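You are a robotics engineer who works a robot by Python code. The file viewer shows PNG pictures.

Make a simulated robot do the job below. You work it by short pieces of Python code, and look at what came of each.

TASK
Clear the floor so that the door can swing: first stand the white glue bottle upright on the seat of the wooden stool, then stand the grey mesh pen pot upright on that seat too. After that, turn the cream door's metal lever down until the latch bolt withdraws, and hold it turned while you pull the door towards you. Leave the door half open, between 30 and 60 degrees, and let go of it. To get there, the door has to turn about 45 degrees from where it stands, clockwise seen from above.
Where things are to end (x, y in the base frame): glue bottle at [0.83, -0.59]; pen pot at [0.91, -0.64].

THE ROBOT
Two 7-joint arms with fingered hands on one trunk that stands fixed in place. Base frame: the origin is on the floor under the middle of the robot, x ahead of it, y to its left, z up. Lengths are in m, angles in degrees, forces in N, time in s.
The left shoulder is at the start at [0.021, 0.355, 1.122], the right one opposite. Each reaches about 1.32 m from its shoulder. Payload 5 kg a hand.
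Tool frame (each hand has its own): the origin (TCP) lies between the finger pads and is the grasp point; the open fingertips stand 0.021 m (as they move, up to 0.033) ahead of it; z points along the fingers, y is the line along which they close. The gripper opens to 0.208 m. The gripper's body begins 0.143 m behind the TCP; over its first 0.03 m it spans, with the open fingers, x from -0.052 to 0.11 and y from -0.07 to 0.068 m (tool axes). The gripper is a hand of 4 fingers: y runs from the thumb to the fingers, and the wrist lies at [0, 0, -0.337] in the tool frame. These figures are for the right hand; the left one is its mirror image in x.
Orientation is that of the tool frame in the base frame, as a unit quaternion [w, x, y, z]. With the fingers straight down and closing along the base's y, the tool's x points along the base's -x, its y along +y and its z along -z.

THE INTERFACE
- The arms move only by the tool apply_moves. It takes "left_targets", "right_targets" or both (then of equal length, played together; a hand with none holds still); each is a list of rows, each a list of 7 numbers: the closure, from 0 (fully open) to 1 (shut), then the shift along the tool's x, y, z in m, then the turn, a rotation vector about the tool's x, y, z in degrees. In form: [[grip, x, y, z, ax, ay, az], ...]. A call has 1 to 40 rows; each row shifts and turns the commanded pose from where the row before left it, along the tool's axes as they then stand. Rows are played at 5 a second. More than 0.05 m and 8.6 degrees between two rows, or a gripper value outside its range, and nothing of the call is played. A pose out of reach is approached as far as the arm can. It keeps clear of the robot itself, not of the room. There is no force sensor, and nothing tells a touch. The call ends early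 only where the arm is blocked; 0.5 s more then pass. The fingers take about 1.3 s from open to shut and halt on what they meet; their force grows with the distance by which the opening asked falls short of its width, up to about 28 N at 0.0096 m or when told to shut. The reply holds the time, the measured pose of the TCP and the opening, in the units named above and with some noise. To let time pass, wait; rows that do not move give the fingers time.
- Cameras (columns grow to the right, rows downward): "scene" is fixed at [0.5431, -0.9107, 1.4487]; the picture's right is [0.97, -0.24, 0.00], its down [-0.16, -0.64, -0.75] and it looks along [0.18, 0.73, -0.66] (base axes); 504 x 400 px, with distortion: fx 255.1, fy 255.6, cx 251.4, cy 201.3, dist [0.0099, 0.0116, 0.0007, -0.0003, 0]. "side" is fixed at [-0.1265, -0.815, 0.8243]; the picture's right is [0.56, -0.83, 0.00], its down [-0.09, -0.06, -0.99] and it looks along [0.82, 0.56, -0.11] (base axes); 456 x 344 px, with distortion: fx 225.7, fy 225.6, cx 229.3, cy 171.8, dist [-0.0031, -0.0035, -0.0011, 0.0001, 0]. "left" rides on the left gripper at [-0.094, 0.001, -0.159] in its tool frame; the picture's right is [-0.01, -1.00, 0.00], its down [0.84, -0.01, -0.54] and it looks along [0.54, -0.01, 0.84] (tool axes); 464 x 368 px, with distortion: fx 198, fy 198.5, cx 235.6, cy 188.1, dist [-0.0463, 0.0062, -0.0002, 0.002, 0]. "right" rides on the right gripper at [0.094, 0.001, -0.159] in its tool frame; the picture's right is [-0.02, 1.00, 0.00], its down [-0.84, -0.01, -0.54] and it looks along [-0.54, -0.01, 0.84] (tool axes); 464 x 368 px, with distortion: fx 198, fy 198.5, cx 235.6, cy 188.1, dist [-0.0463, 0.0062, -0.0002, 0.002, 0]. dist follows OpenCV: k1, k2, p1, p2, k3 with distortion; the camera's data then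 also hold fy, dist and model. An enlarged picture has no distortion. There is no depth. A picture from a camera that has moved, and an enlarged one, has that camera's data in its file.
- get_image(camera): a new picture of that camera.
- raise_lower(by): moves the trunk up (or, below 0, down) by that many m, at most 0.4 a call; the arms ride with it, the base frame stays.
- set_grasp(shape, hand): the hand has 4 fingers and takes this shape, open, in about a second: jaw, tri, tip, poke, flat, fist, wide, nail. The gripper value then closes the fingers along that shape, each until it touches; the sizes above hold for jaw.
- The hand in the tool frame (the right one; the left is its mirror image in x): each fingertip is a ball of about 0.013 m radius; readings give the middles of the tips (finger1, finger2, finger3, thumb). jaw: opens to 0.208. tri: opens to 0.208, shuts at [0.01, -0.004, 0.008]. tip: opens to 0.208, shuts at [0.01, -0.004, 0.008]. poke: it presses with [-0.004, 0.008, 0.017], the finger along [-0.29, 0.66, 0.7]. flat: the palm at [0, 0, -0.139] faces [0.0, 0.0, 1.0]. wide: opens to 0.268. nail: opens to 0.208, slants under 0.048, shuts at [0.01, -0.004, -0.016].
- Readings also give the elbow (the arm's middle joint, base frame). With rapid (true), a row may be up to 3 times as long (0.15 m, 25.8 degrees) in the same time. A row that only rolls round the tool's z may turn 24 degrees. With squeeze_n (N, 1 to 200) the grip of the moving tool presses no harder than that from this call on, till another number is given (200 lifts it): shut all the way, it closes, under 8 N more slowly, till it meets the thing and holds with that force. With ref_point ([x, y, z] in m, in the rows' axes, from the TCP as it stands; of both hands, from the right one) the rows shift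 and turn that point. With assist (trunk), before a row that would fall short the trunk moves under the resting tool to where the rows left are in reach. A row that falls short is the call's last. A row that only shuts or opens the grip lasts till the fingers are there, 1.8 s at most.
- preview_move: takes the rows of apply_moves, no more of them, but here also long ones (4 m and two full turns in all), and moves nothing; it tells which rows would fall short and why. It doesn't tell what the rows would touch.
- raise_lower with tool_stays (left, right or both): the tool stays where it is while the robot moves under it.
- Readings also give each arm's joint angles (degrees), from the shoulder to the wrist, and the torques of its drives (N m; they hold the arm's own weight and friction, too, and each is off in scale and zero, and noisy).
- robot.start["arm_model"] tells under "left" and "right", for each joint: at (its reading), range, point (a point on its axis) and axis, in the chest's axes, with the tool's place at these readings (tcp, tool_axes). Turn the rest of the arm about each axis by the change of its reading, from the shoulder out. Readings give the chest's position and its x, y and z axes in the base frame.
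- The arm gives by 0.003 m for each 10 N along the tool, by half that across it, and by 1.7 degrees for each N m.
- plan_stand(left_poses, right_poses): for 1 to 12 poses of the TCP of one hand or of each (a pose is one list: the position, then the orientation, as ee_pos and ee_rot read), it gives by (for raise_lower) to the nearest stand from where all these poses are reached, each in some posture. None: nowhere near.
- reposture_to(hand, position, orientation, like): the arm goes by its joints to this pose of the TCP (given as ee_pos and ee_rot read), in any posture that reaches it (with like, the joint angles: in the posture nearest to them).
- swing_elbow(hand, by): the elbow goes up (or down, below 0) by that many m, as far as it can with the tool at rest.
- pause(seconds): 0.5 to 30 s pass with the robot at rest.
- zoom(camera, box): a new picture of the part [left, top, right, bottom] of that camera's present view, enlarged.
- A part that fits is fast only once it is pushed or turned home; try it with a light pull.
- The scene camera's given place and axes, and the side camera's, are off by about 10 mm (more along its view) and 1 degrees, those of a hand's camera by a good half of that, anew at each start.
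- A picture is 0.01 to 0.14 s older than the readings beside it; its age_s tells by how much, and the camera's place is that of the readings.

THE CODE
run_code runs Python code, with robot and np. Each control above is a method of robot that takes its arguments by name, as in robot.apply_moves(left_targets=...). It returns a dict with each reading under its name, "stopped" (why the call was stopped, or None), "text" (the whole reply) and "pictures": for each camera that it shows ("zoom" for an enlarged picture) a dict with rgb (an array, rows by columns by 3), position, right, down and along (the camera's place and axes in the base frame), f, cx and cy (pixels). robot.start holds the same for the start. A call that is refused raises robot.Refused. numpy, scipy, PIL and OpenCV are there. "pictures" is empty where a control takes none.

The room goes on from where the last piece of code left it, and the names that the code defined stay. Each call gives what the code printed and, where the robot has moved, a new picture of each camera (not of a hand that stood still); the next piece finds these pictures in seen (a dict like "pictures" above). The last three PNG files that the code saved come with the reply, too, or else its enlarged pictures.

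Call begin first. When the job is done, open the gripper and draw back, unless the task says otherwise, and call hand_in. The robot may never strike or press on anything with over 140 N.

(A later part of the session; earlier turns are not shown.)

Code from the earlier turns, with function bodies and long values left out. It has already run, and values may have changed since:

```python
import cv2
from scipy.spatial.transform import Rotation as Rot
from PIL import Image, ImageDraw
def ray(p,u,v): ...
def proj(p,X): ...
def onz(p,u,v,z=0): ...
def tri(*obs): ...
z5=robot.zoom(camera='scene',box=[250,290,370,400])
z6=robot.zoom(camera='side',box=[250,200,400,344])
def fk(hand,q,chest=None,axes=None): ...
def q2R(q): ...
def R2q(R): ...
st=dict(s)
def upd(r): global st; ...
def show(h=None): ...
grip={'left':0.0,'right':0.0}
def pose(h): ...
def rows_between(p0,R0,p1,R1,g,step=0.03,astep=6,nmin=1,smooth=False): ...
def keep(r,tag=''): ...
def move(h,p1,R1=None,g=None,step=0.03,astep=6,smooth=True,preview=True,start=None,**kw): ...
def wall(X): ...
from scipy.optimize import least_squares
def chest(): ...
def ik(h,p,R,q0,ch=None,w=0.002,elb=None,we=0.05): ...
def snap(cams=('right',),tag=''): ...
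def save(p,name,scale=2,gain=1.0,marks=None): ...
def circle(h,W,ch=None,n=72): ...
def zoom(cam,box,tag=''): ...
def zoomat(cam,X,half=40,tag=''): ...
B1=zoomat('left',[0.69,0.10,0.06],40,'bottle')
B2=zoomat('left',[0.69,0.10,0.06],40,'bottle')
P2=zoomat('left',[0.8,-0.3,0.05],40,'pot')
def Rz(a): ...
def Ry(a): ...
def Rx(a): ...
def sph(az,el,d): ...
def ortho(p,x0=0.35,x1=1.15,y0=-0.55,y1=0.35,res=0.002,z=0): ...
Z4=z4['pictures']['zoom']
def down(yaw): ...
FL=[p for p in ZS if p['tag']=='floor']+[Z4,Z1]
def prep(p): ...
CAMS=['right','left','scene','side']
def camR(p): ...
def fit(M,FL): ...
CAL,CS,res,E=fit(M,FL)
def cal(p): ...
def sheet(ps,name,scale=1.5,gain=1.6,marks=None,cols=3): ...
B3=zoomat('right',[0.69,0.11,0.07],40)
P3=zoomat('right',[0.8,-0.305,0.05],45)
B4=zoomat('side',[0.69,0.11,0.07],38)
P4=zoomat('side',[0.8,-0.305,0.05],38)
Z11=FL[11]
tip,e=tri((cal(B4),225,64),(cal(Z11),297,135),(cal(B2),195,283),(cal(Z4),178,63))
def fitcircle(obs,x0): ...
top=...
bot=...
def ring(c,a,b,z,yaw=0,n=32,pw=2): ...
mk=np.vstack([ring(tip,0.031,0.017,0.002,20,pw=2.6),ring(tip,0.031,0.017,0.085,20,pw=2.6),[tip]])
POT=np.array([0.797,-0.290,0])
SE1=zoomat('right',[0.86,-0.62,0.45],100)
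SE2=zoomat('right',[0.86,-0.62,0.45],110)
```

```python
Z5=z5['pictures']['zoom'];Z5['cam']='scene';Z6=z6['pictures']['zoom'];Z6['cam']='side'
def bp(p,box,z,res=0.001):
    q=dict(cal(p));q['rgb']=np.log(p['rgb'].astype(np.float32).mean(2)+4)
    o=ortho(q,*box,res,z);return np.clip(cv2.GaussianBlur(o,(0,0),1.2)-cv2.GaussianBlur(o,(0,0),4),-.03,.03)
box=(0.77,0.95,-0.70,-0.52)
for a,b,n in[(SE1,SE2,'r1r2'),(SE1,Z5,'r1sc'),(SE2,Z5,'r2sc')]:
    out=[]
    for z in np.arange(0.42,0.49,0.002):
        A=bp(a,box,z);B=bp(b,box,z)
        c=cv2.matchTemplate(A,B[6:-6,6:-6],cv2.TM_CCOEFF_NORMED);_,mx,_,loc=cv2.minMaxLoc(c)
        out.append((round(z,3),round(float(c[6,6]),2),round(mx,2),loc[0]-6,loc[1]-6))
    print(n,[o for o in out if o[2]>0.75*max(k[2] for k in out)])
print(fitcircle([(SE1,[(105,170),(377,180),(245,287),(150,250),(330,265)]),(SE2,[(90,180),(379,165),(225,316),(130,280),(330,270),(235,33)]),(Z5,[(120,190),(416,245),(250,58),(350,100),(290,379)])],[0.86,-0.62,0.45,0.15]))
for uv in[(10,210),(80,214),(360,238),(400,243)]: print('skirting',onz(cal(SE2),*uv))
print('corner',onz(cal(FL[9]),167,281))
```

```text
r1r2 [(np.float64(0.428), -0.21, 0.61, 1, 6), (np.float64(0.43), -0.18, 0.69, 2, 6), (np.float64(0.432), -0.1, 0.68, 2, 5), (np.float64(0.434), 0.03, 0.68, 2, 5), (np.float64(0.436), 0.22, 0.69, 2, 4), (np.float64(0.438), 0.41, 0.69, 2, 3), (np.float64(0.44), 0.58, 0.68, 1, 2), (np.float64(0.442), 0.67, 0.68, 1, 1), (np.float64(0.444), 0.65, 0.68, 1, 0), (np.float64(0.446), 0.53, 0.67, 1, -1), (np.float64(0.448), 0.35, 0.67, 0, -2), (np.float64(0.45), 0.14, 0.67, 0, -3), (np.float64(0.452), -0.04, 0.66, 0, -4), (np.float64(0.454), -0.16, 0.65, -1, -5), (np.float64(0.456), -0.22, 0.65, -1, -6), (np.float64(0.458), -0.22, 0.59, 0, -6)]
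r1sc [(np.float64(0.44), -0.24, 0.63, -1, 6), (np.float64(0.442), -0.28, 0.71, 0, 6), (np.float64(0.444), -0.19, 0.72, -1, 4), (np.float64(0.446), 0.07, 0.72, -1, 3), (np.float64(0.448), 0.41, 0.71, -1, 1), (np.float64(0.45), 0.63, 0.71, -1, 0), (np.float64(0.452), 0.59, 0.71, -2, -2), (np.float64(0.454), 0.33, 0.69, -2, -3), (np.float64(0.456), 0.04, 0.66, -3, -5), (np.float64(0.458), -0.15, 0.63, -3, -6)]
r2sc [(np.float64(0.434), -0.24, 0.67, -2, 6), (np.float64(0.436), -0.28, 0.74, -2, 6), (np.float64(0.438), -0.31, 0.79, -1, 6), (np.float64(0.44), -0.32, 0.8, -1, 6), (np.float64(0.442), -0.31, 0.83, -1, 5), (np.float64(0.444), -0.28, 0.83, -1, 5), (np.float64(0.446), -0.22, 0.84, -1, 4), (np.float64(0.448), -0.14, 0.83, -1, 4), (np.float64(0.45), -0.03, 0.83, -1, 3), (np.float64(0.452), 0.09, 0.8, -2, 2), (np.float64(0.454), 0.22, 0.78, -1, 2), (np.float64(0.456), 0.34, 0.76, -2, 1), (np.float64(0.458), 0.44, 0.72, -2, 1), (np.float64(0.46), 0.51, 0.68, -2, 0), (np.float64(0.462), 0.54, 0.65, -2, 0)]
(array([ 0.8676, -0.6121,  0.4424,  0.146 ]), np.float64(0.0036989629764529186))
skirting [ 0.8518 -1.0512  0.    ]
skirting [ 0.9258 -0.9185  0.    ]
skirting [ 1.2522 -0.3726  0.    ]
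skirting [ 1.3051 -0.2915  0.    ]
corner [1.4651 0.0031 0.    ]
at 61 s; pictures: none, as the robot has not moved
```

```python
r=move('right',[0.69,-0.2,0.66],down(5),step=0.04,astep=8);show('right')
r=move('right',[0.685,0.1116,0.36],down(19),step=0.04,astep=8);show('right')
r=move('right',[0.685,0.1116,0.25],down(19),g=0.45,step=0.03);show('right')
upd(robot.pause(seconds=0.6))
print(st['right_fingertips'],'left elbow wall',wall(st['left_elbow']))
B5=zoomat('right',[0.685,0.1116,0.08],70)
mk=np.vstack([ring(tip,0.035,0.02,0.004,19,pw=2.6),ring(tip,0.035,0.02,0.088,19,pw=2.6),[tip]])
sheet([B5,B3,B2],'b.png',marks=mk,scale=1.2)
```

```text
right pos [0.6918, -0.1997, 0.6599] z [ 0.002 -0.006 -1.   ] y [-0.078  0.997 -0.006] open 0.2079 
   q [132.5, 32.3, -112.1, 102.7, -64.3, 81.7, 148.6] elbow [0.4489, -0.5998, 1.049] 
   tau [56.32, -4.49, 30.15, -10.68, -0.13, 0.19, 0.03]
chest [0.0439, 0.0005, 0.8234] t 64.0 stopped None
right pos [0.6828, 0.1145, 0.3602] z [-0.008 -0.003 -1.   ] y [-0.329  0.944 -0.001] open 0.2079 
   q [108.5, -2.1, -116.0, 81.8, -76.2, 65.8, 149.6] elbow [0.5664, -0.3021, 0.8847] 
   tau [65.07, 3.88, 29.33, -5.85, 0.0, -0.1, 0.12]
chest [0.043, 0.0007, 0.8256] t 67.3 stopped None
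right pos [0.684, 0.1113, 0.2531] z [ 0.002  0.011 -1.   ] y [-0.329  0.944  0.009] open 0.1235 
   q [102.3, -4.0, -121.1, 78.3, -80.5, 59.5, 149.9] elbow [0.5705, -0.2877, 0.8201] 
   tau [64.56, 0.02, 28.38, -3.88, -0.24, -0.13, 0.31]
chest [0.0437, -0.001, 0.8218] t 69.1 stopped None
[[0.0286, 0.0691, 0.0084], [-0.0283, 0.0694, 0.0092], [-0.0292, -0.0687, 0.0096], [0.0292, -0.07, 0.0082]] left elbow wall 0.2100358
at 70 s; pictures: scene, right, side, b.png
```

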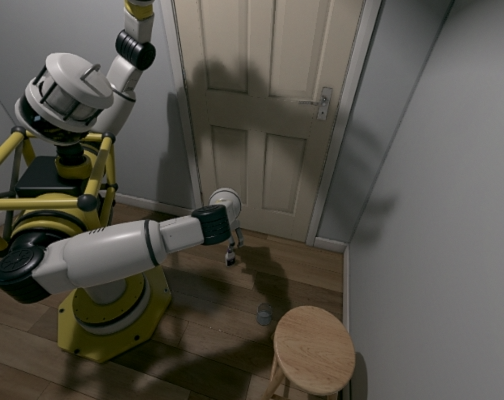

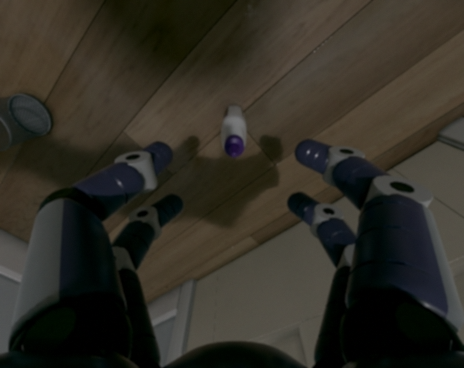

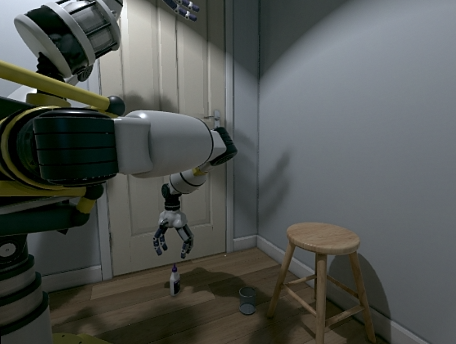

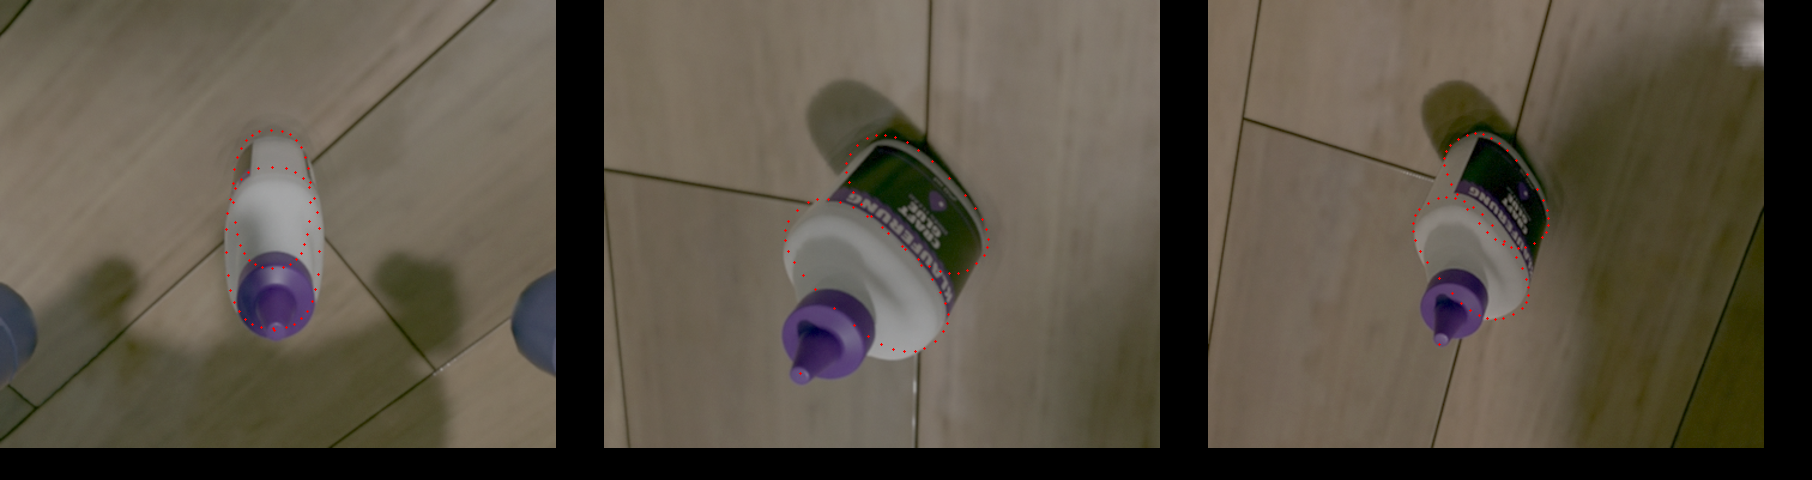

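```python
def settle(h='right',n=1):
    P=[];Q=[]
    for i in range(n):
        upd(robot.pause(seconds=0.5));p,R=pose(h);P.append(p);Q.append(R)
    return np.mean(P,0),Rot.from_matrix(np.array(Q)).mean().as_matrix()
r=move('right',[0.6855,0.1118,0.14],down(18.5),step=0.02,start=settle());show('right')
r=move('right',[0.6855,0.1118,0.074],down(18.5),step=0.015,start=settle(n=2));print(settle(n=2));show('right')
G1=zoomat('side',[0.685,0.1116,0.12],45)
G2=zoom('right',[135,110,335,269])
```

```text
right pos [0.6858, 0.1104, 0.1384] z [ 0.007 -0.003 -1.   ] y [-0.312  0.95  -0.005] open 0.1138 
   q [93.2, -7.3, -125.1, 69.2, -84.4, 55.7, 148.8] elbow [0.5595, -0.2628, 0.7381] 
   tau [64.21, -4.66, 27.11, -2.92, -0.32, 0.0, 0.11]
chest [0.0437, -0.001, 0.8219] t 72.5 stopped None
(array([0.6853, 0.1124, 0.0741]), array([[-0.9475, -0.3197, -0.0056],
       [-0.3196,  0.9475, -0.0029],
       [ 0.0062, -0.001 , -1.    ]]))
right pos [0.6853, 0.1124, 0.0741] z [-0.006 -0.003 -1.   ] y [-0.32   0.948 -0.001] open 0.1138 
   q [85.8, -8.4, -123.7, 61.5, -87.7, 55.9, 144.7] elbow [0.5446, -0.2472, 0.6708] 
   tau [62.47, -8.77, 24.94, -1.72, -0.05, 0.05, 0.19]
chest [0.0439, -0.001, 0.8213] t 76.6 stopped None
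at 77 s; pictures: scene, right, side, 143_zoom.png, 144_zoom.png
```

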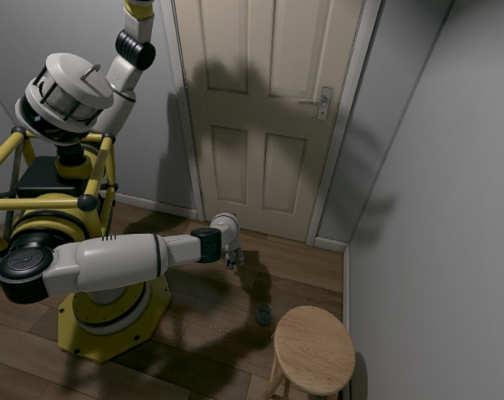

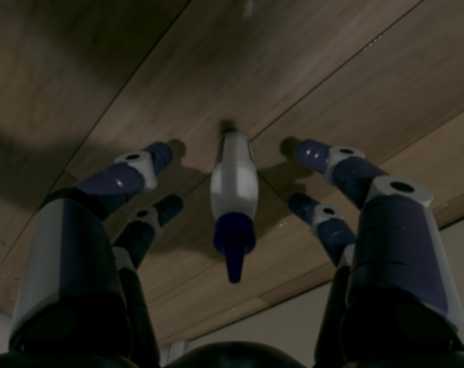

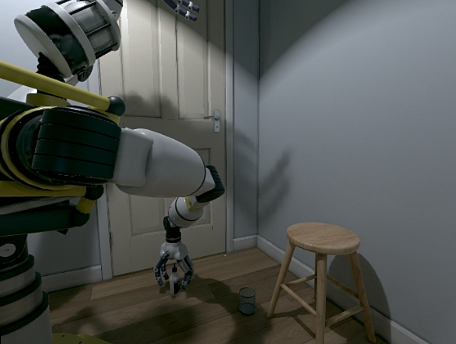

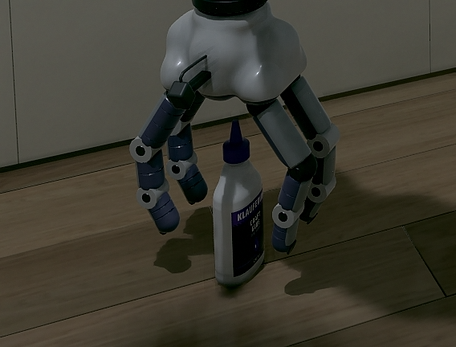

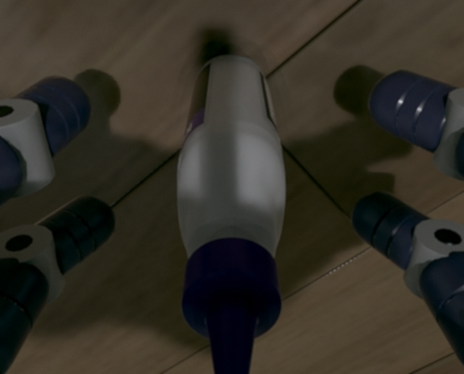

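```python
def setgrip(g,h='right',n=2,**kw):
    grip[h]=g
    r=upd(robot.apply_moves(**{h+'_targets':[[g,0,0,0,0,0,0]]*n},**kw));keep(r);return r
setgrip(0.75,squeeze_n=12);print(st['right_opening'],st['right_fingertips'])
setgrip(1.0,n=4,squeeze_n=12);settle();print(st['right_opening'],st['right_fingertips']);show('right')
G1=zoomat('side',[0.685,0.1116,0.12],45)
G2=zoom('right',[135,110,335,269])
```

```text
0.0511 [[0.0285, 0.038, 0.0077], [-0.0294, 0.0378, 0.0082], [-0.0293, -0.037, 0.009], [0.0284, -0.0375, 0.0077]]
0.0255 [[0.0286, 0.0248, 0.0081], [-0.0291, 0.0241, 0.008], [-0.029, -0.0249, 0.008], [0.0301, -0.0236, 0.008]]
right pos [0.6852, 0.1123, 0.0735] z [-0.006 -0.003 -1.   ] y [-0.32   0.948 -0.001] open 0.0255 
   q [85.7, -8.5, -123.7, 61.5, -87.7, 55.9, 144.7] elbow [0.5422, -0.2518, 0.6764] 
   tau [63.62, -10.07, 25.48, -3.08, 0.0, -0.12, 0.34]
chest [0.0439, -0.001, 0.8213] t 80.7 stopped None
at 81 s; pictures: scene, right, side, 150_zoom.png, 151_zoom.png
```

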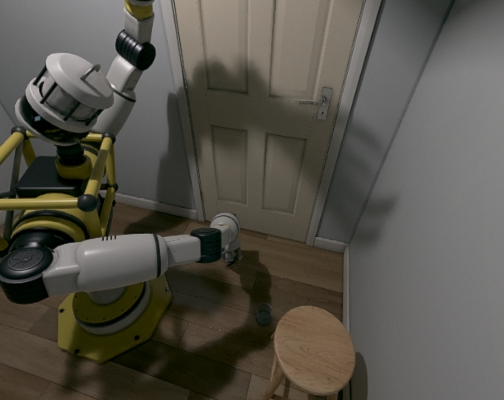

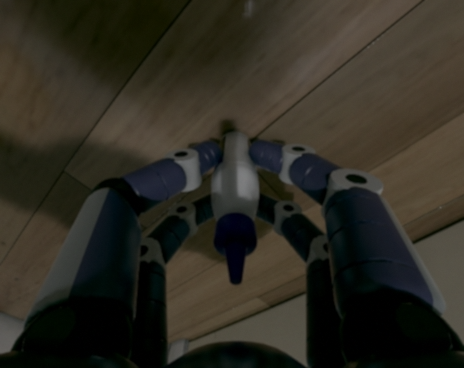

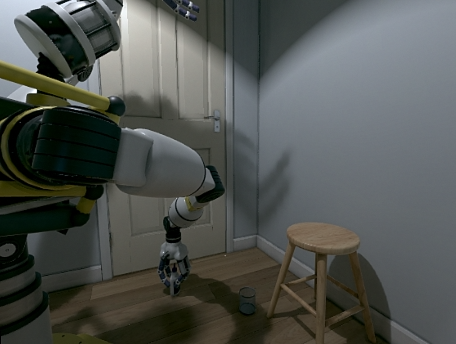

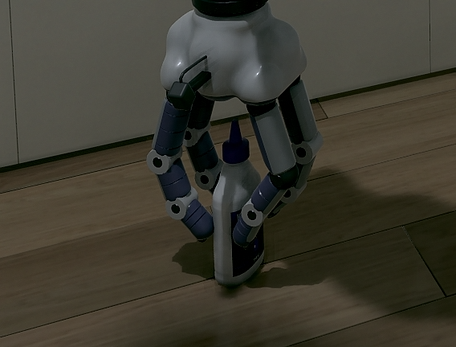

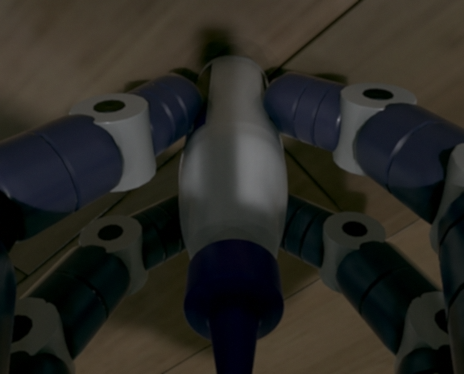

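```python
pg,Rg=settle(n=2);print(pg)
r=move('right',pg+[0,0,0.05],Rg,step=0.012,start=(pg,Rg));settle();show('right')
G3=zoomat('side',[0.685,0.1116,0.14],45)
G4=zoom('right',[135,110,335,269])
```

```text
[0.6852 0.1124 0.0735]
right pos [0.6856, 0.1113, 0.1225] z [-0.007 -0.005 -1.   ] y [-0.322  0.947 -0.003] open 0.0254 
   q [89.9, -6.8, -122.1, 66.9, -87.0, 57.9, 146.9] elbow [0.5554, -0.2632, 0.7105] 
   tau [65.39, -9.27, 27.19, -2.56, -0.18, -0.07, 0.09]
chest [0.044, -0.001, 0.8213] t 84.1 stopped None
at 84 s; pictures: scene, right, side, 159_zoom.png, 160_zoom.png
```

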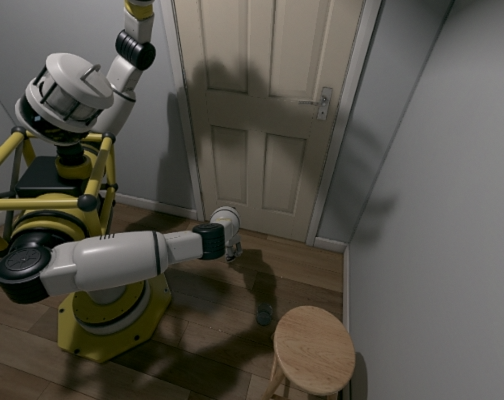

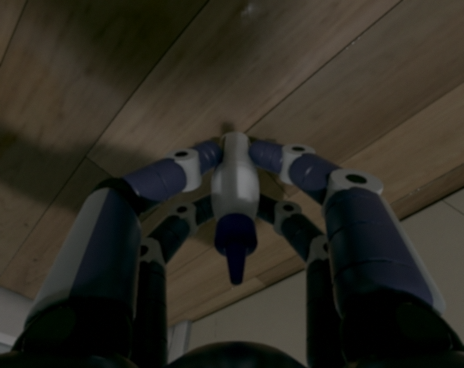

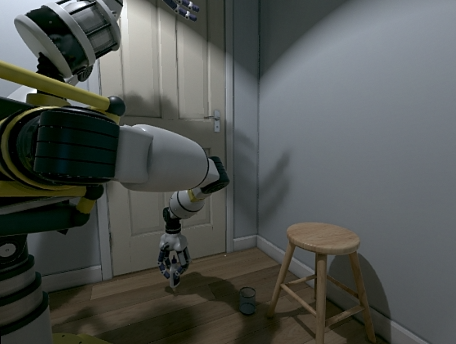

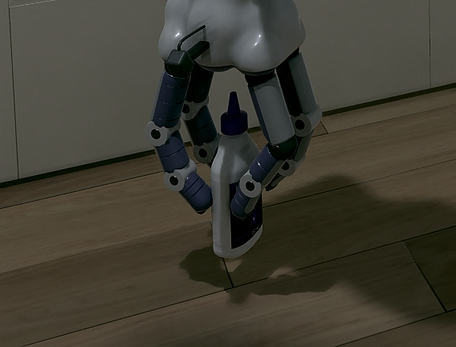

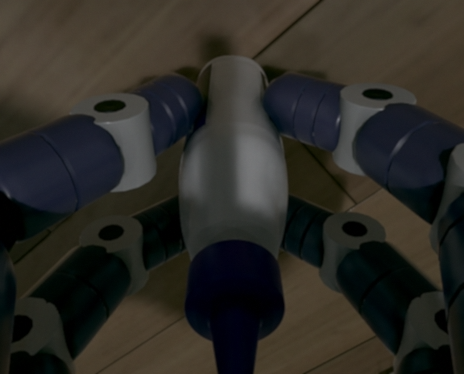

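```python
pb,Rb=settle(n=2)
# bottle axes in the tool frame: upright at the moment of grasp
Rplace=Rz(26)@Rg
for p,R in[([0.69,0.06,0.36],Rg),([0.71,-0.22,0.63],Rz(15)@Rg),([0.83,-0.59,0.62],Rplace)]:
    r=move('right',p,R,step=0.03,astep=5);show('right')
    if r is None or r['stopped']: break
settle()
print('left elbow wall',wall(st['left_elbow']))
G5=zoomat('side',[0.84,-0.6,0.55],55)
G6=zoom('right',[135,110,335,269])
```

```text
right pos [0.6903, 0.0602, 0.3616] z [-0.004 -0.001 -1.   ] y [-0.32   0.948  0.001] open 0.0255 
   q [108.2, 4.2, -114.6, 86.9, -79.6, 66.8, 150.0] elbow [0.5711, -0.3625, 0.8753] 
   tau [65.56, 1.36, 31.56, -3.99, 0.0, 0.14, 0.31]
chest [0.044, -0.0006, 0.8236] t 87.9 stopped None
right pos [0.7075, -0.2204, 0.6294] z [-0.002  0.001 -1.   ] y [-0.55   0.835  0.002] open 0.0255 
   q [126.4, 35.2, -107.8, 102.0, -69.4, 84.0, 119.0] elbow [0.4603, -0.6184, 1.0031] 
   tau [60.6, -5.99, 33.34, -8.55, 0.07, -0.06, 0.16]
chest [0.0441, -0.0001, 0.823] t 91.6 stopped None
right pos [0.8337, -0.5901, 0.6239] z [-0.006 -0.007 -1.   ] y [-0.702  0.713 -0.001] open 0.0254 
   q [123.7, 51.3, -111.6, 76.1, -75.4, 91.3, 67.7] elbow [0.3895, -0.731, 0.9449] 
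   tau [63.3, -15.76, 31.63, -6.0, -0.44, -0.13, 0.03]
chest [0.0438, -0.0006, 0.8207] t 95.3 stopped None
left elbow wall 0.2096822
at 96 s; pictures: scene, right, side, 172_zoom.png, 173_zoom.png
```

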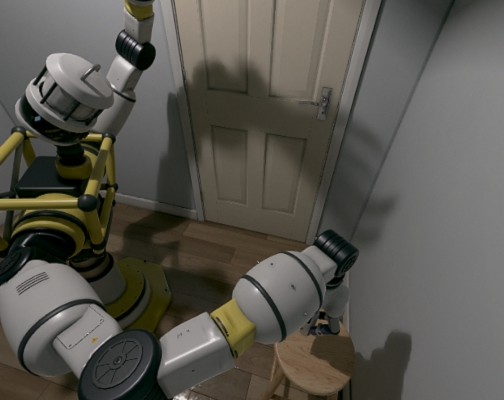

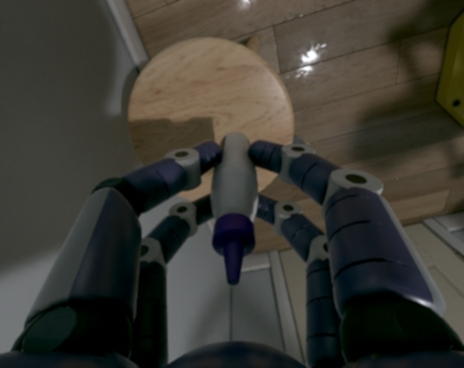

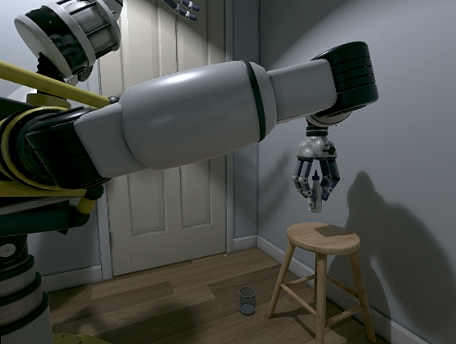

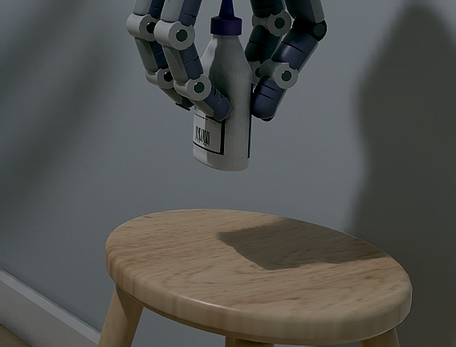

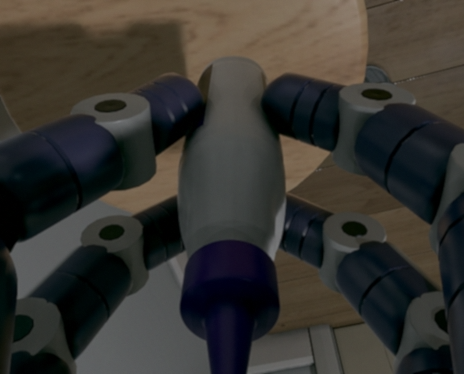

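```python
SE3=zoom('right',[115,20,305,171])
r=move('right',[0.83,-0.59,0.538],Rplace,step=0.015,start=settle(n=2));print(settle(n=2));show('right')
G7=zoomat('side',[0.83,-0.59,0.47],38)
box=(0.78,0.90,-0.73,-0.64)
for a,b,n in[(SE2,G5,'r2side'),(SE2,SE3,'r2r3'),(SE1,SE3,'r1r3')]:
    out=[]
    for z in np.arange(0.43,0.47,0.002):
        A=bp(a,box,z);B=bp(b,box,z)
        c=cv2.matchTemplate(A,B[6:-6,6:-6],cv2.TM_CCOEFF_NORMED);_,mx,_,loc=cv2.minMaxLoc(c)
        out.append((round(float(z),3),round(float(c[6,6]),2),round(mx,2),loc[0]-6,loc[1]-6))
    print(n,[o for o in out if o[2]>0.8*max(k[2] for k in out)])
p,R=pose('right')
mk=np.vstack([ring(p,0.031,0.018,p[2]-0.0735,45,pw=2.6),ring([0.868,-0.612],0.144,0.144,0.446,n=80)])
sheet([G7,G5],'b.png',marks=mk,scale=1.8)
```

```text
(array([ 0.8283, -0.5874,  0.5373]), array([[-0.7143, -0.6998,  0.0004],
       [-0.6998,  0.7143, -0.0063],
       [ 0.0041, -0.0048, -1.    ]]))
right pos [0.8282, -0.5874, 0.5373] z [ 0.    -0.006 -1.   ] y [-0.7    0.714 -0.005] open 0.025 
   q [119.3, 53.1, -113.4, 79.7, -77.6, 84.4, 69.3] elbow [0.3826, -0.7424, 0.91] 
   tau [62.4, -15.26, 34.13, -6.28, -0.22, -0.04, 0.29]
chest [0.0455, -0.0007, 0.8202] t 100.1 stopped None
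r2side [(0.444, -0.27, 0.67, -6, 5), (0.446, -0.2, 0.67, -3, 3), (0.448, 0.55, 0.65, 2, 2), (0.45, 0.12, 0.62, 6, 0)]
r2r3 [(0.43, 0.36, 0.82, -1, 2), (0.432, 0.37, 0.82, -1, 2), (0.434, 0.37, 0.81, -1, 2), (0.436, 0.38, 0.81, -2, 1), (0.438, 0.39, 0.81, -2, 1), (0.44, 0.39, 0.81, -2, 1), (0.442, 0.4, 0.81, -2, 1), (0.444, 0.4, 0.8, -2, 1), (0.446, 0.41, 0.8, -2, 1), (0.448, 0.41, 0.8, -3, 0), (0.45, 0.41, 0.8, -3, 0), (0.452, 0.41, 0.8, -3, 0), (0.454, 0.41, 0.79, -3, 0), (0.456, 0.41, 0.79, -3, 0), (0.458, 0.41, 0.78, -3, 0), (0.46, 0.4, 0.77, -4, -1), (0.462, 0.4, 0.77, -4, -1), (0.464, 0.4, 0.77, -4, -1), (0.466, 0.39, 0.76, -4, -1), (0.468, 0.39, 0.76, -4, -1)]
r1r3 [(0.432, -0.25, 0.54, 0, 6), (0.434, -0.26, 0.61, 0, 6), (0.436, -0.22, 0.62, 0, 5), (0.438, -0.12, 0.63, 0, 4), (0.44, 0.04, 0.63, -1, 3), (0.442, 0.23, 0.63, -1, 2), (0.444, 0.41, 0.63, -1, 1), (0.446, 0.53, 0.63, -2, 0), (0.448, 0.55, 0.63, -2, -1), (0.45, 0.49, 0.62, -2, -2), (0.452, 0.36, 0.62, -4, -4), (0.454, 0.2, 0.62, -4, -5), (0.456, 0.06, 0.61, -4, -6), (0.458, -0.05, 0.58, -4, -6)]
at 100 s; pictures: scene, right, side, b.png
```

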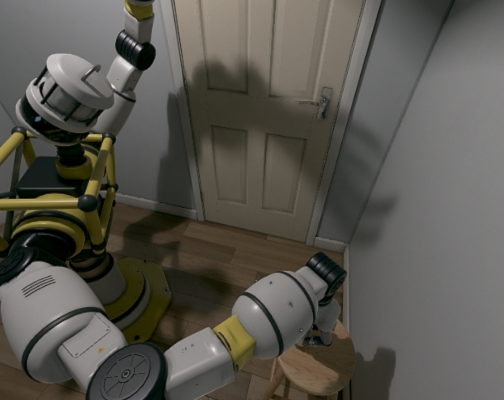

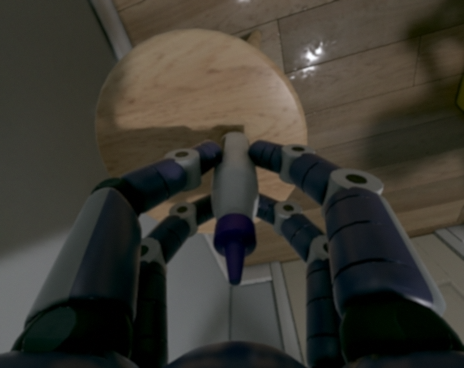

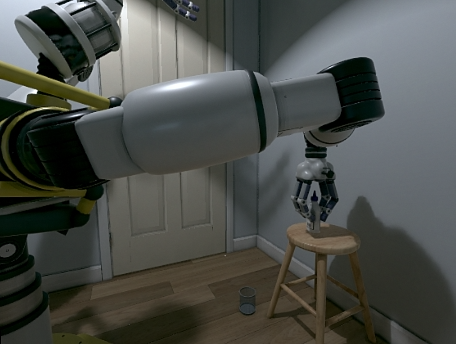

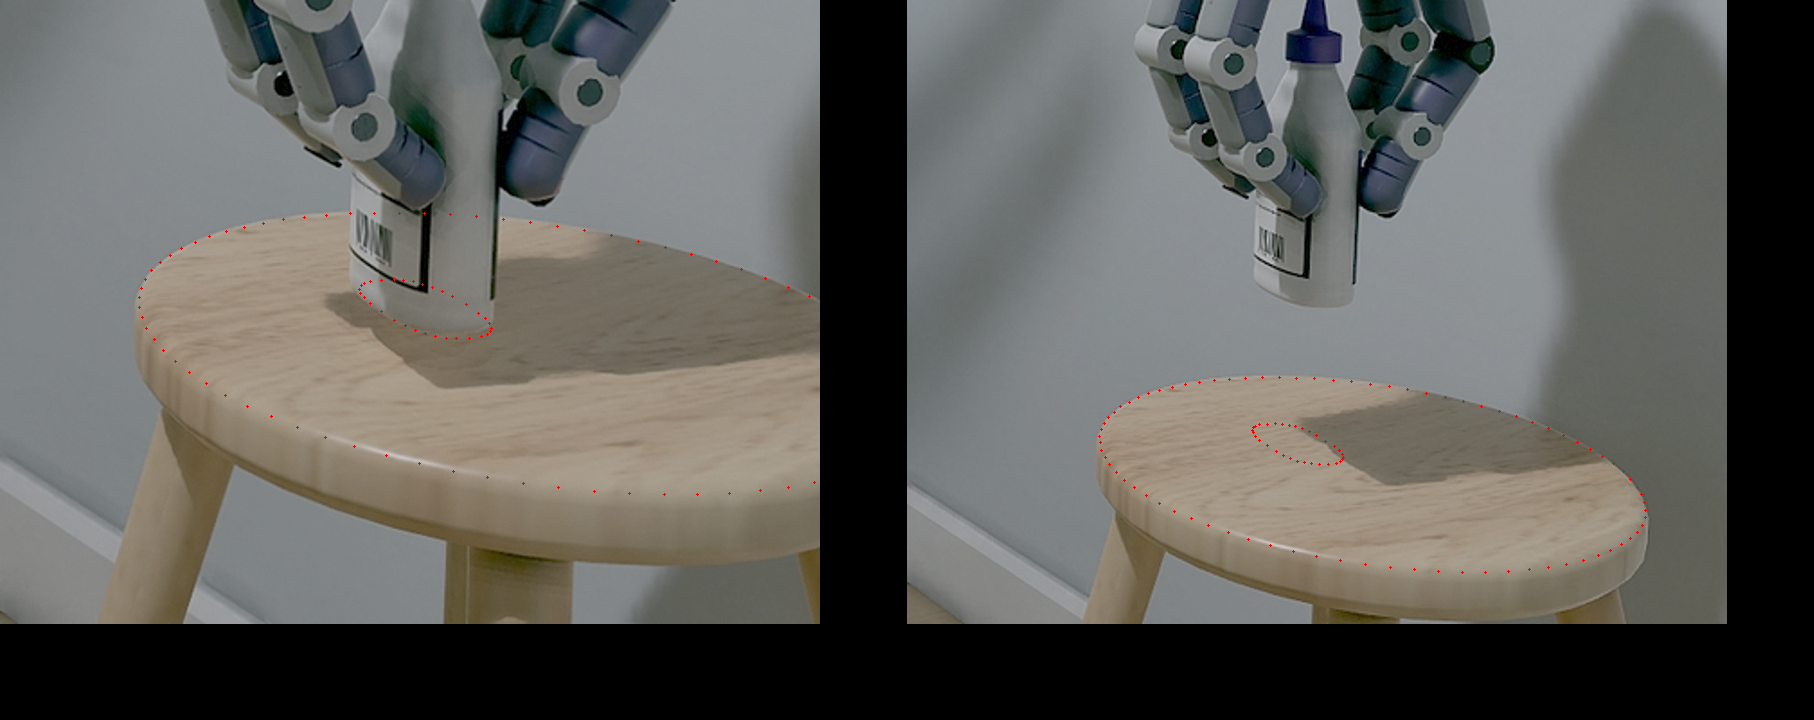

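```python
def shift(a,b,box,sr=40):
    g=lambda p:p['rgb'].astype(np.float32).mean(2)
    l,t,r_,bt=box;A=g(a)[t:bt,l:r_];B=g(b);l0,t0=max(l-sr,0),max(t-sr,0);B=B[t0:bt+sr,l0:r_+sr]
    c=cv2.matchTemplate(B,A,cv2.TM_CCOEFF_NORMED);_,mx,_,(x,y)=cv2.minMaxLoc(c)
    try:
        dx=0.5*(c[y,x-1]-c[y,x+1])/(c[y,x-1]-2*mx+c[y,x+1]);dy=0.5*(c[y-1,x]-c[y+1,x])/(c[y-1,x]-2*mx+c[y+1,x])
    except IndexError: dx=dy=0
    return round(float(x+dx+l0-l),2),round(float(y+dy+t0-t),2),round(mx,2)
def nudge(d,h='right',n=1,**kw):
    R=pose(h)[1];d=R.T@np.array(d,float)/n
    r=upd(robot.apply_moves(**{h+'_targets':[[grip[h]]+[float(x) for x in d]+[0,0,0]]*n},**kw))
    if r['stopped']: print('STOPPED',r['stopped'])
    return r
nudge([0.0015,-0.0022,-0.010],n=4);settle()
for i in range(5):
    g=zoomat('side',[0.83,-0.59,0.47],38)
    sh=shift(G7,g,(196,118,240,168));print(st['right_ee_pos'],sh,st['right_joint torques'][:4])
    if i>0 and sh[1]-last<1.0: break
    last=sh[1]
    if i<4: nudge([0,0,-0.002]);settle()
```

```text
[0.8287, -0.5915, 0.5268] (3.75, 14.33, 0.92) [63.27, -14.28, 32.49, -5.39]
[0.8292, -0.5913, 0.5247] (3.76, 19.04, 0.9) [62.02, -12.19, 33.26, -3.99]
[0.8288, -0.5919, 0.5218] (3.98, 21.58, 0.87) [62.59, -13.04, 32.31, -4.95]
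[0.8296, -0.5898, 0.5209] (2.74, 21.26, 0.89) [59.41, -12.34, 31.02, -4.38]
at 106 s; pictures: scene, right, side, 192_zoom.png, 196_zoom.png, 200_zoom.png
```

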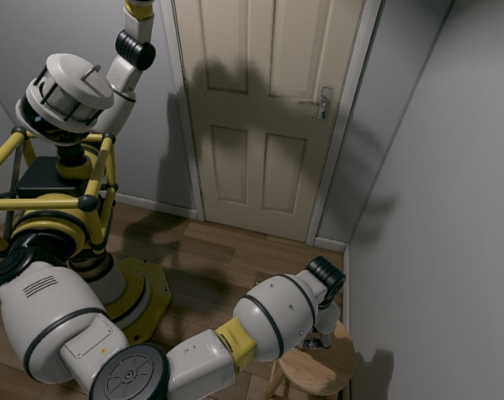

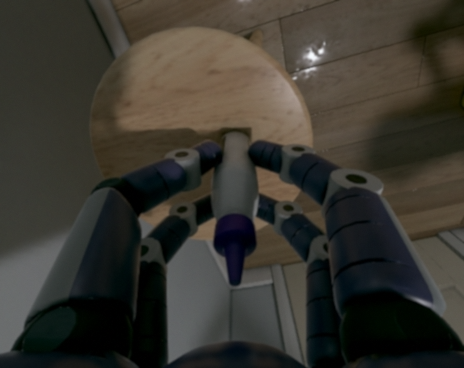

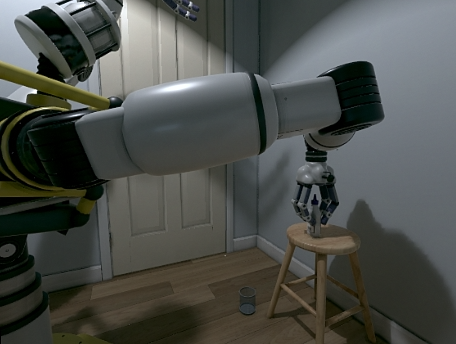

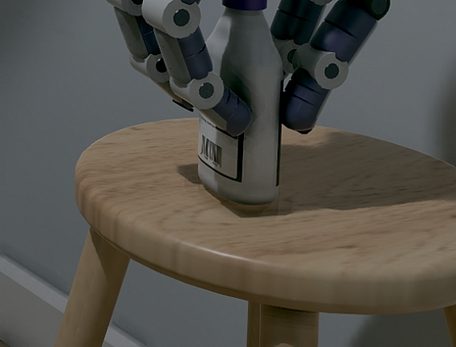

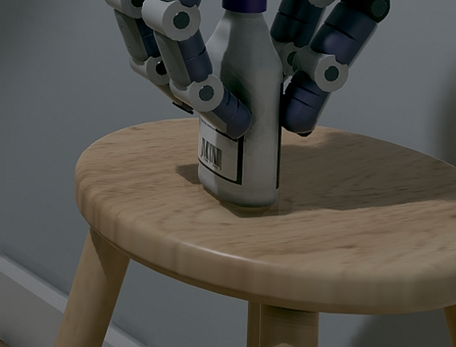

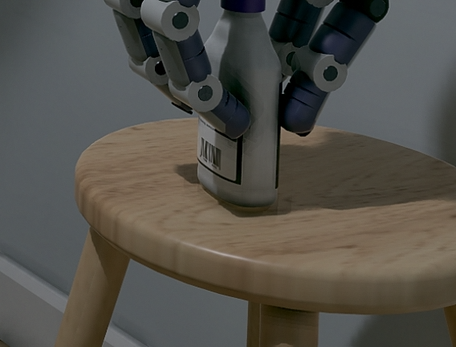

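```python
r=upd(robot.apply_moves(right_targets=[[g,0,0,0,0,0,0] for g in(0.87,0.85,0.82,0.78,0.72,0.62,0.5,0.5)]));grip['right']=0.5
settle();show('right')
g=zoomat('side',[0.83,-0.59,0.53],45)
```

```text
right pos [0.8293, -0.5904, 0.5197] z [ 0.    -0.006 -1.   ] y [-0.7    0.714 -0.005] open 0.1034 
   q [118.0, 53.1, -113.5, 79.6, -78.1, 83.2, 69.2] elbow [0.39, -0.7445, 0.903] 
   tau [60.96, -12.61, 31.98, -4.75, -0.28, -0.05, 0.04]
chest [0.0454, -0.0006, 0.8202] t 109.5 stopped None
at 109 s; pictures: scene, right, side, 205_zoom.png
```

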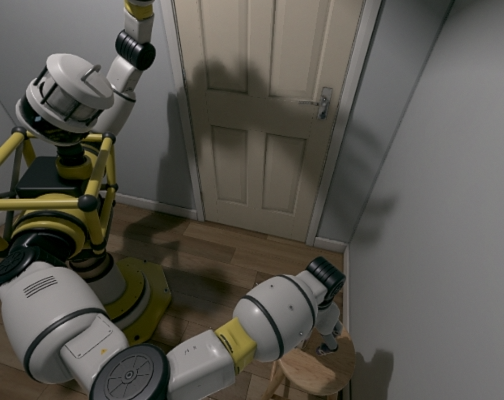

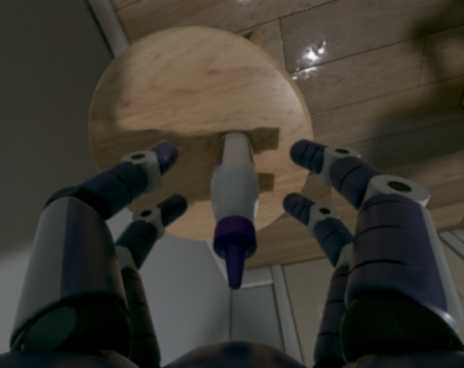

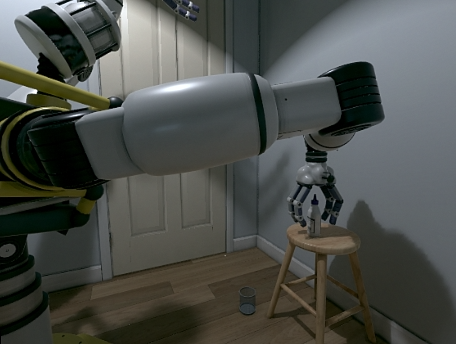

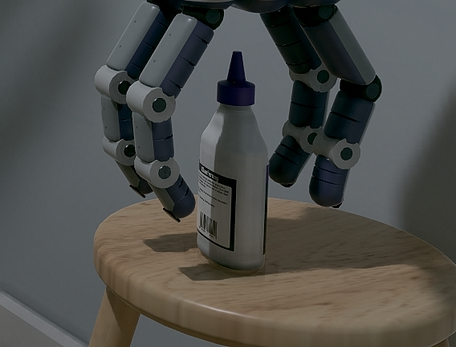

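```python
p,R=settle()
r=move('right',p+[0,0,0.17],R,step=0.02,start=(p,R));show('right')
foot=onz(cal(P4),350,262,0.0);print('foot',foot,onz(cal(P3),365,105,0.0),onz(cal(P2),385,105,0.0))
# leg axis: intersect the planes seen from two cameras
def plane(p,a,b):
    o,r1=ray(cal(p),*a);_,r2=ray(cal(p),*b);n=np.cross(r1,r2);return n,n@o
n1,d1=plane(P4,(352,250),(428,5));n2,d2=plane(P2,(390,104),(460,100));n3,d3=plane(P3,(370,100),(460,40))
for z in(0,0.06,0.12,0.2,0.3,0.4):
    A=np.array([n/np.linalg.norm(n) for n in(n1,n2,n3)]);b=np.array([d/np.linalg.norm(n) for n,d in((n1,d1),(n2,d2),(n3,d3))])-A[:,2]*z
    print(z,np.linalg.lstsq(A[:,:2],b,rcond=None)[0])
```

```text
right pos [0.8286, -0.5911, 0.6912] z [ 0.    -0.006 -1.   ] y [-0.7    0.714 -0.005] open 0.1036 
   q [128.1, 50.3, -111.4, 74.1, -73.6, 95.6, 66.8] elbow [0.3827, -0.7244, 0.9722] 
   tau [61.84, -18.8, 31.14, -6.49, -0.11, 0.06, -0.01]
chest [0.0437, 0.0, 0.8216] t 112.8 stopped None
foot [ 0.8094 -0.4044  0.    ] [ 0.8106 -0.3981  0.    ] [ 0.8176 -0.3972  0.    ]
0 [ 0.8145 -0.4029]
0.06 [ 0.821  -0.4164]
0.12 [ 0.8275 -0.4299]
0.2 [ 0.8361 -0.4478]
0.3 [ 0.8469 -0.4703]
0.4 [ 0.8577 -0.4927]
at 113 s; pictures: scene, right, side
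```

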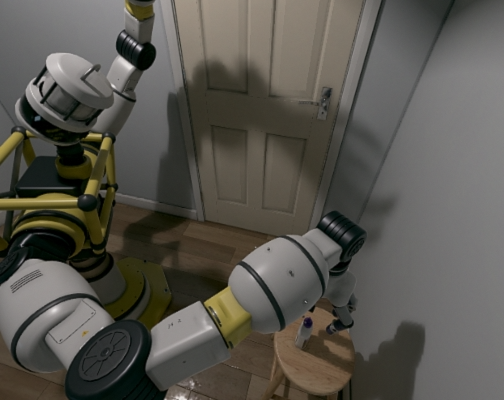

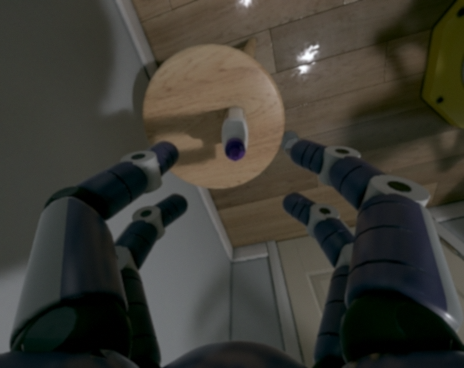

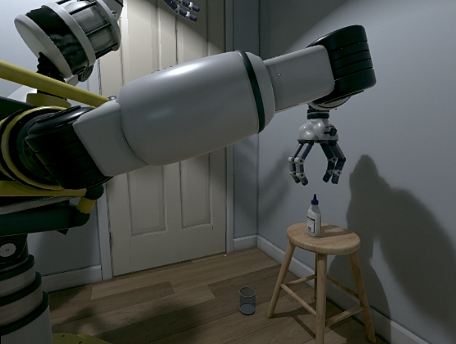

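```python
for p,R,g in[([0.78,-0.24,0.69],down(70),0.33),([0.79,-0.26,0.40],down(70),0.33),([0.797,-0.29,0.20],down(70),0.33)]:
    r=move('right',p,R,g=g,step=0.035,astep=6,start=settle());show('right')
    if r is None or r['stopped']: break
settle()
print('left elbow wall',wall(st['left_elbow']))
P5=zoomat('right',[0.797,-0.29,0.06],75)
mk=np.vstack([ring(POT,0.042,0.042,0.097),ring(POT,0.042,0.042,0.008)])
sheet([P5],'b.png',marks=mk,scale=1.5)
```

```text
right pos [0.7819, -0.2411, 0.6882] z [-0.    -0.003 -1.   ] y [-0.94   0.341 -0.   ] open 0.1351 
   q [126.1, 32.1, -104.5, 88.2, -68.3, 90.8, 73.2] elbow [0.4743, -0.5973, 1.0047] 
   tau [63.81, -5.99, 31.82, -7.6, -0.25, -0.14, 0.24]
chest [0.0456, -0.0001, 0.8216] t 116.5 stopped None
right pos [0.7913, -0.2601, 0.4031] z [-0.001  0.002 -1.   ] y [-0.941  0.339  0.002] open 0.1352 
   q [109.0, 33.6, -112.6, 91.5, -82.4, 72.4, 75.0] elbow [0.5015, -0.6098, 0.8772] 
   tau [66.24, -3.15, 31.16, -3.38, -0.16, -0.23, 0.08]
chest [0.0432, -0.0006, 0.8242] t 119.8 stopped None
right pos [0.7926, -0.2898, 0.2028] z [-0.003 -0.002 -1.   ] y [-0.938  0.348  0.002] open 0.1352 
   q [96.0, 31.0, -117.5, 82.7, -89.6, 60.5, 72.7] elbow [0.5144, -0.594, 0.7685] 
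   tau [67.32, -0.78, 29.82, -0.52, -0.27, -0.13, 0.26]
chest [0.0441, 0.0008, 0.8241] t 122.5 stopped None
left elbow wall 0.2064074
at 123 s; pictures: scene, right, side, b.png
```

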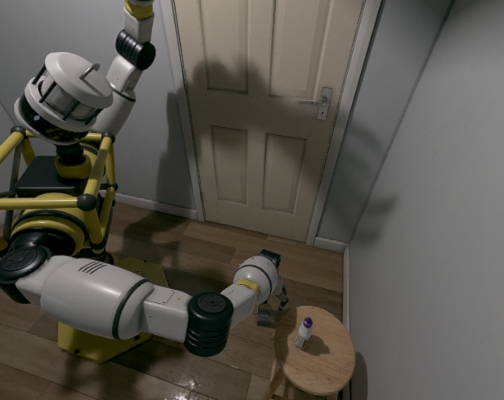

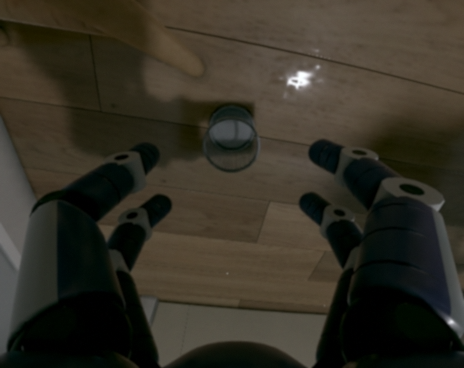

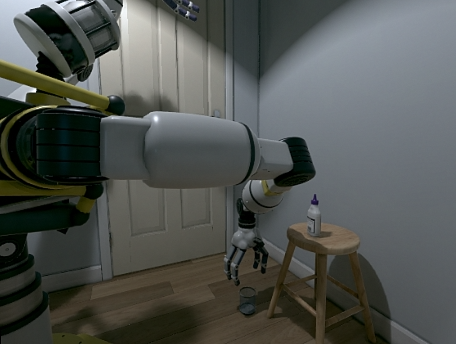

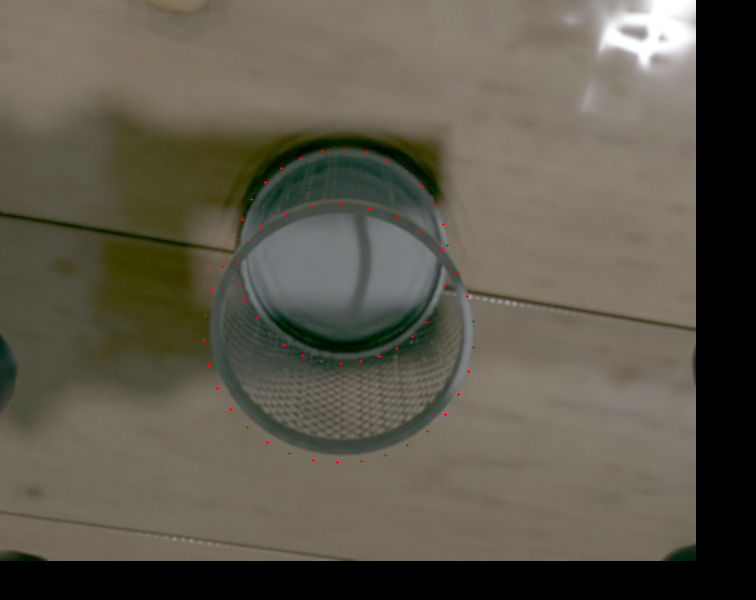

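```python
pts=np.array([onz(cal(P5),u/1.5,v/1.5,0.097) for u,v in[(210,330),(472,330),(340,199),(340,454),(250,421),(432,421)]])
o=least_squares(lambda x:np.linalg.norm(pts[:,:2]-x[:2],axis=1)-x[2],[0.797,-0.29,0.04]);print(o.x,o.fun)
POT=np.array([(o.x[0]*2+0.797)/3,(o.x[1]*2-0.290)/3,0]);print(POT)
r=move('right',POT+[0,0,0.125],down(70),step=0.015,start=settle(n=2))
r=move('right',POT+[0,0,0.074],down(70),step=0.012,start=settle(n=2));print(settle(n=2)[0]);show('right')
G1=zoomat('side',POT+[0,0,0.12],45)
G2=zoom('right',[135,110,335,269])
```

```text
[ 0.7957 -0.2917  0.041 ] [-0.0005 -0.0003  0.0003 -0.0002  0.0005  0.0002]
[ 0.7961 -0.2911  0.    ]
[ 0.7991 -0.2912  0.0754]
right pos [0.799, -0.2912, 0.0754] z [-0.    -0.003 -1.   ] y [-0.94   0.341 -0.   ] open 0.1352 
   q [86.7, 26.0, -118.5, 70.9, -91.2, 53.9, 68.3] elbow [0.5179, -0.5502, 0.6911] 
   tau [67.18, 0.12, 25.88, 0.25, -0.31, 0.05, 0.09]
chest [0.0449, 0.0001, 0.8202] t 130.0 stopped None
at 130 s; pictures: scene, right, side, 235_zoom.png, 236_zoom.png
```

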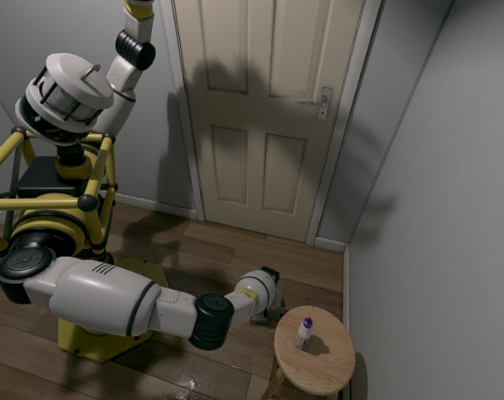

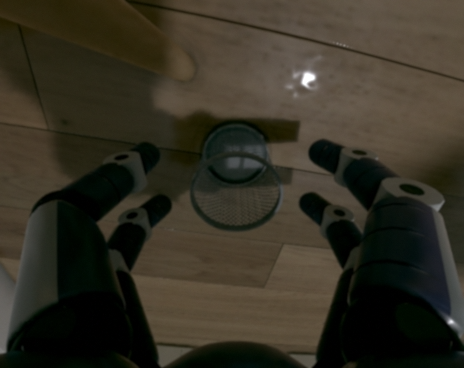

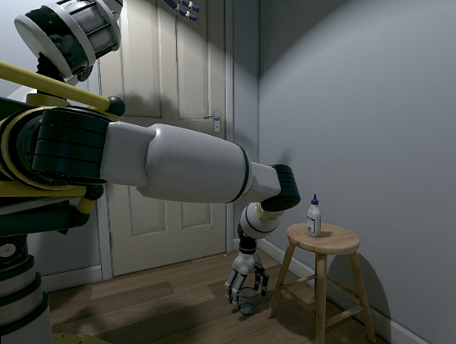

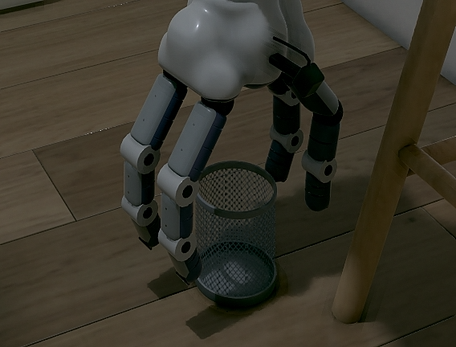

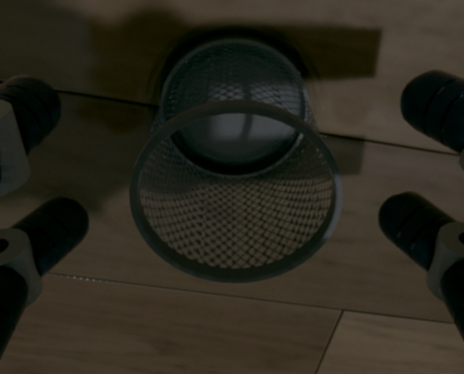

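```python
nudge([-0.0025,0,-0.001]);print(settle(n=2)[0])
setgrip(0.58,squeeze_n=10);print(st['right_opening'])
setgrip(1.0,n=4,squeeze_n=10);pg2,Rg2=settle(n=2);print(pg2,st['right_opening'],st['right_fingertips'])
G2=zoom('right',[135,110,335,269])
r=move('right',pg2+[0,0,0.05],Rg2,step=0.012,start=(pg2,Rg2));settle();show('right')
G3=zoomat('side',POT+[0,0,0.13],45)
G4=zoom('right',[135,110,335,269])
```

```text
[ 0.795  -0.2906  0.0751]
0.0877
[ 0.795  -0.2906  0.0748] 0.0534 [[0.0287, 0.0385, 0.0082], [-0.0287, 0.0413, 0.0081], [-0.0295, -0.0389, 0.0087], [0.0299, -0.0387, 0.0088]]
right pos [0.7966, -0.2912, 0.124] z [-0.002 -0.001 -1.   ] y [-0.941  0.339  0.001] open 0.0534 
   q [90.1, 28.2, -117.8, 75.8, -91.0, 56.7, 69.9] elbow [0.5168, -0.5666, 0.7211] 
   tau [68.63, -0.99, 27.59, -0.86, -0.12, -0.14, 0.17]
chest [0.0449, 0.0001, 0.8202] t 138.6 stopped None
at 139 s; pictures: scene, right, side, 245_zoom.png, 250_zoom.png, 251_zoom.png
```

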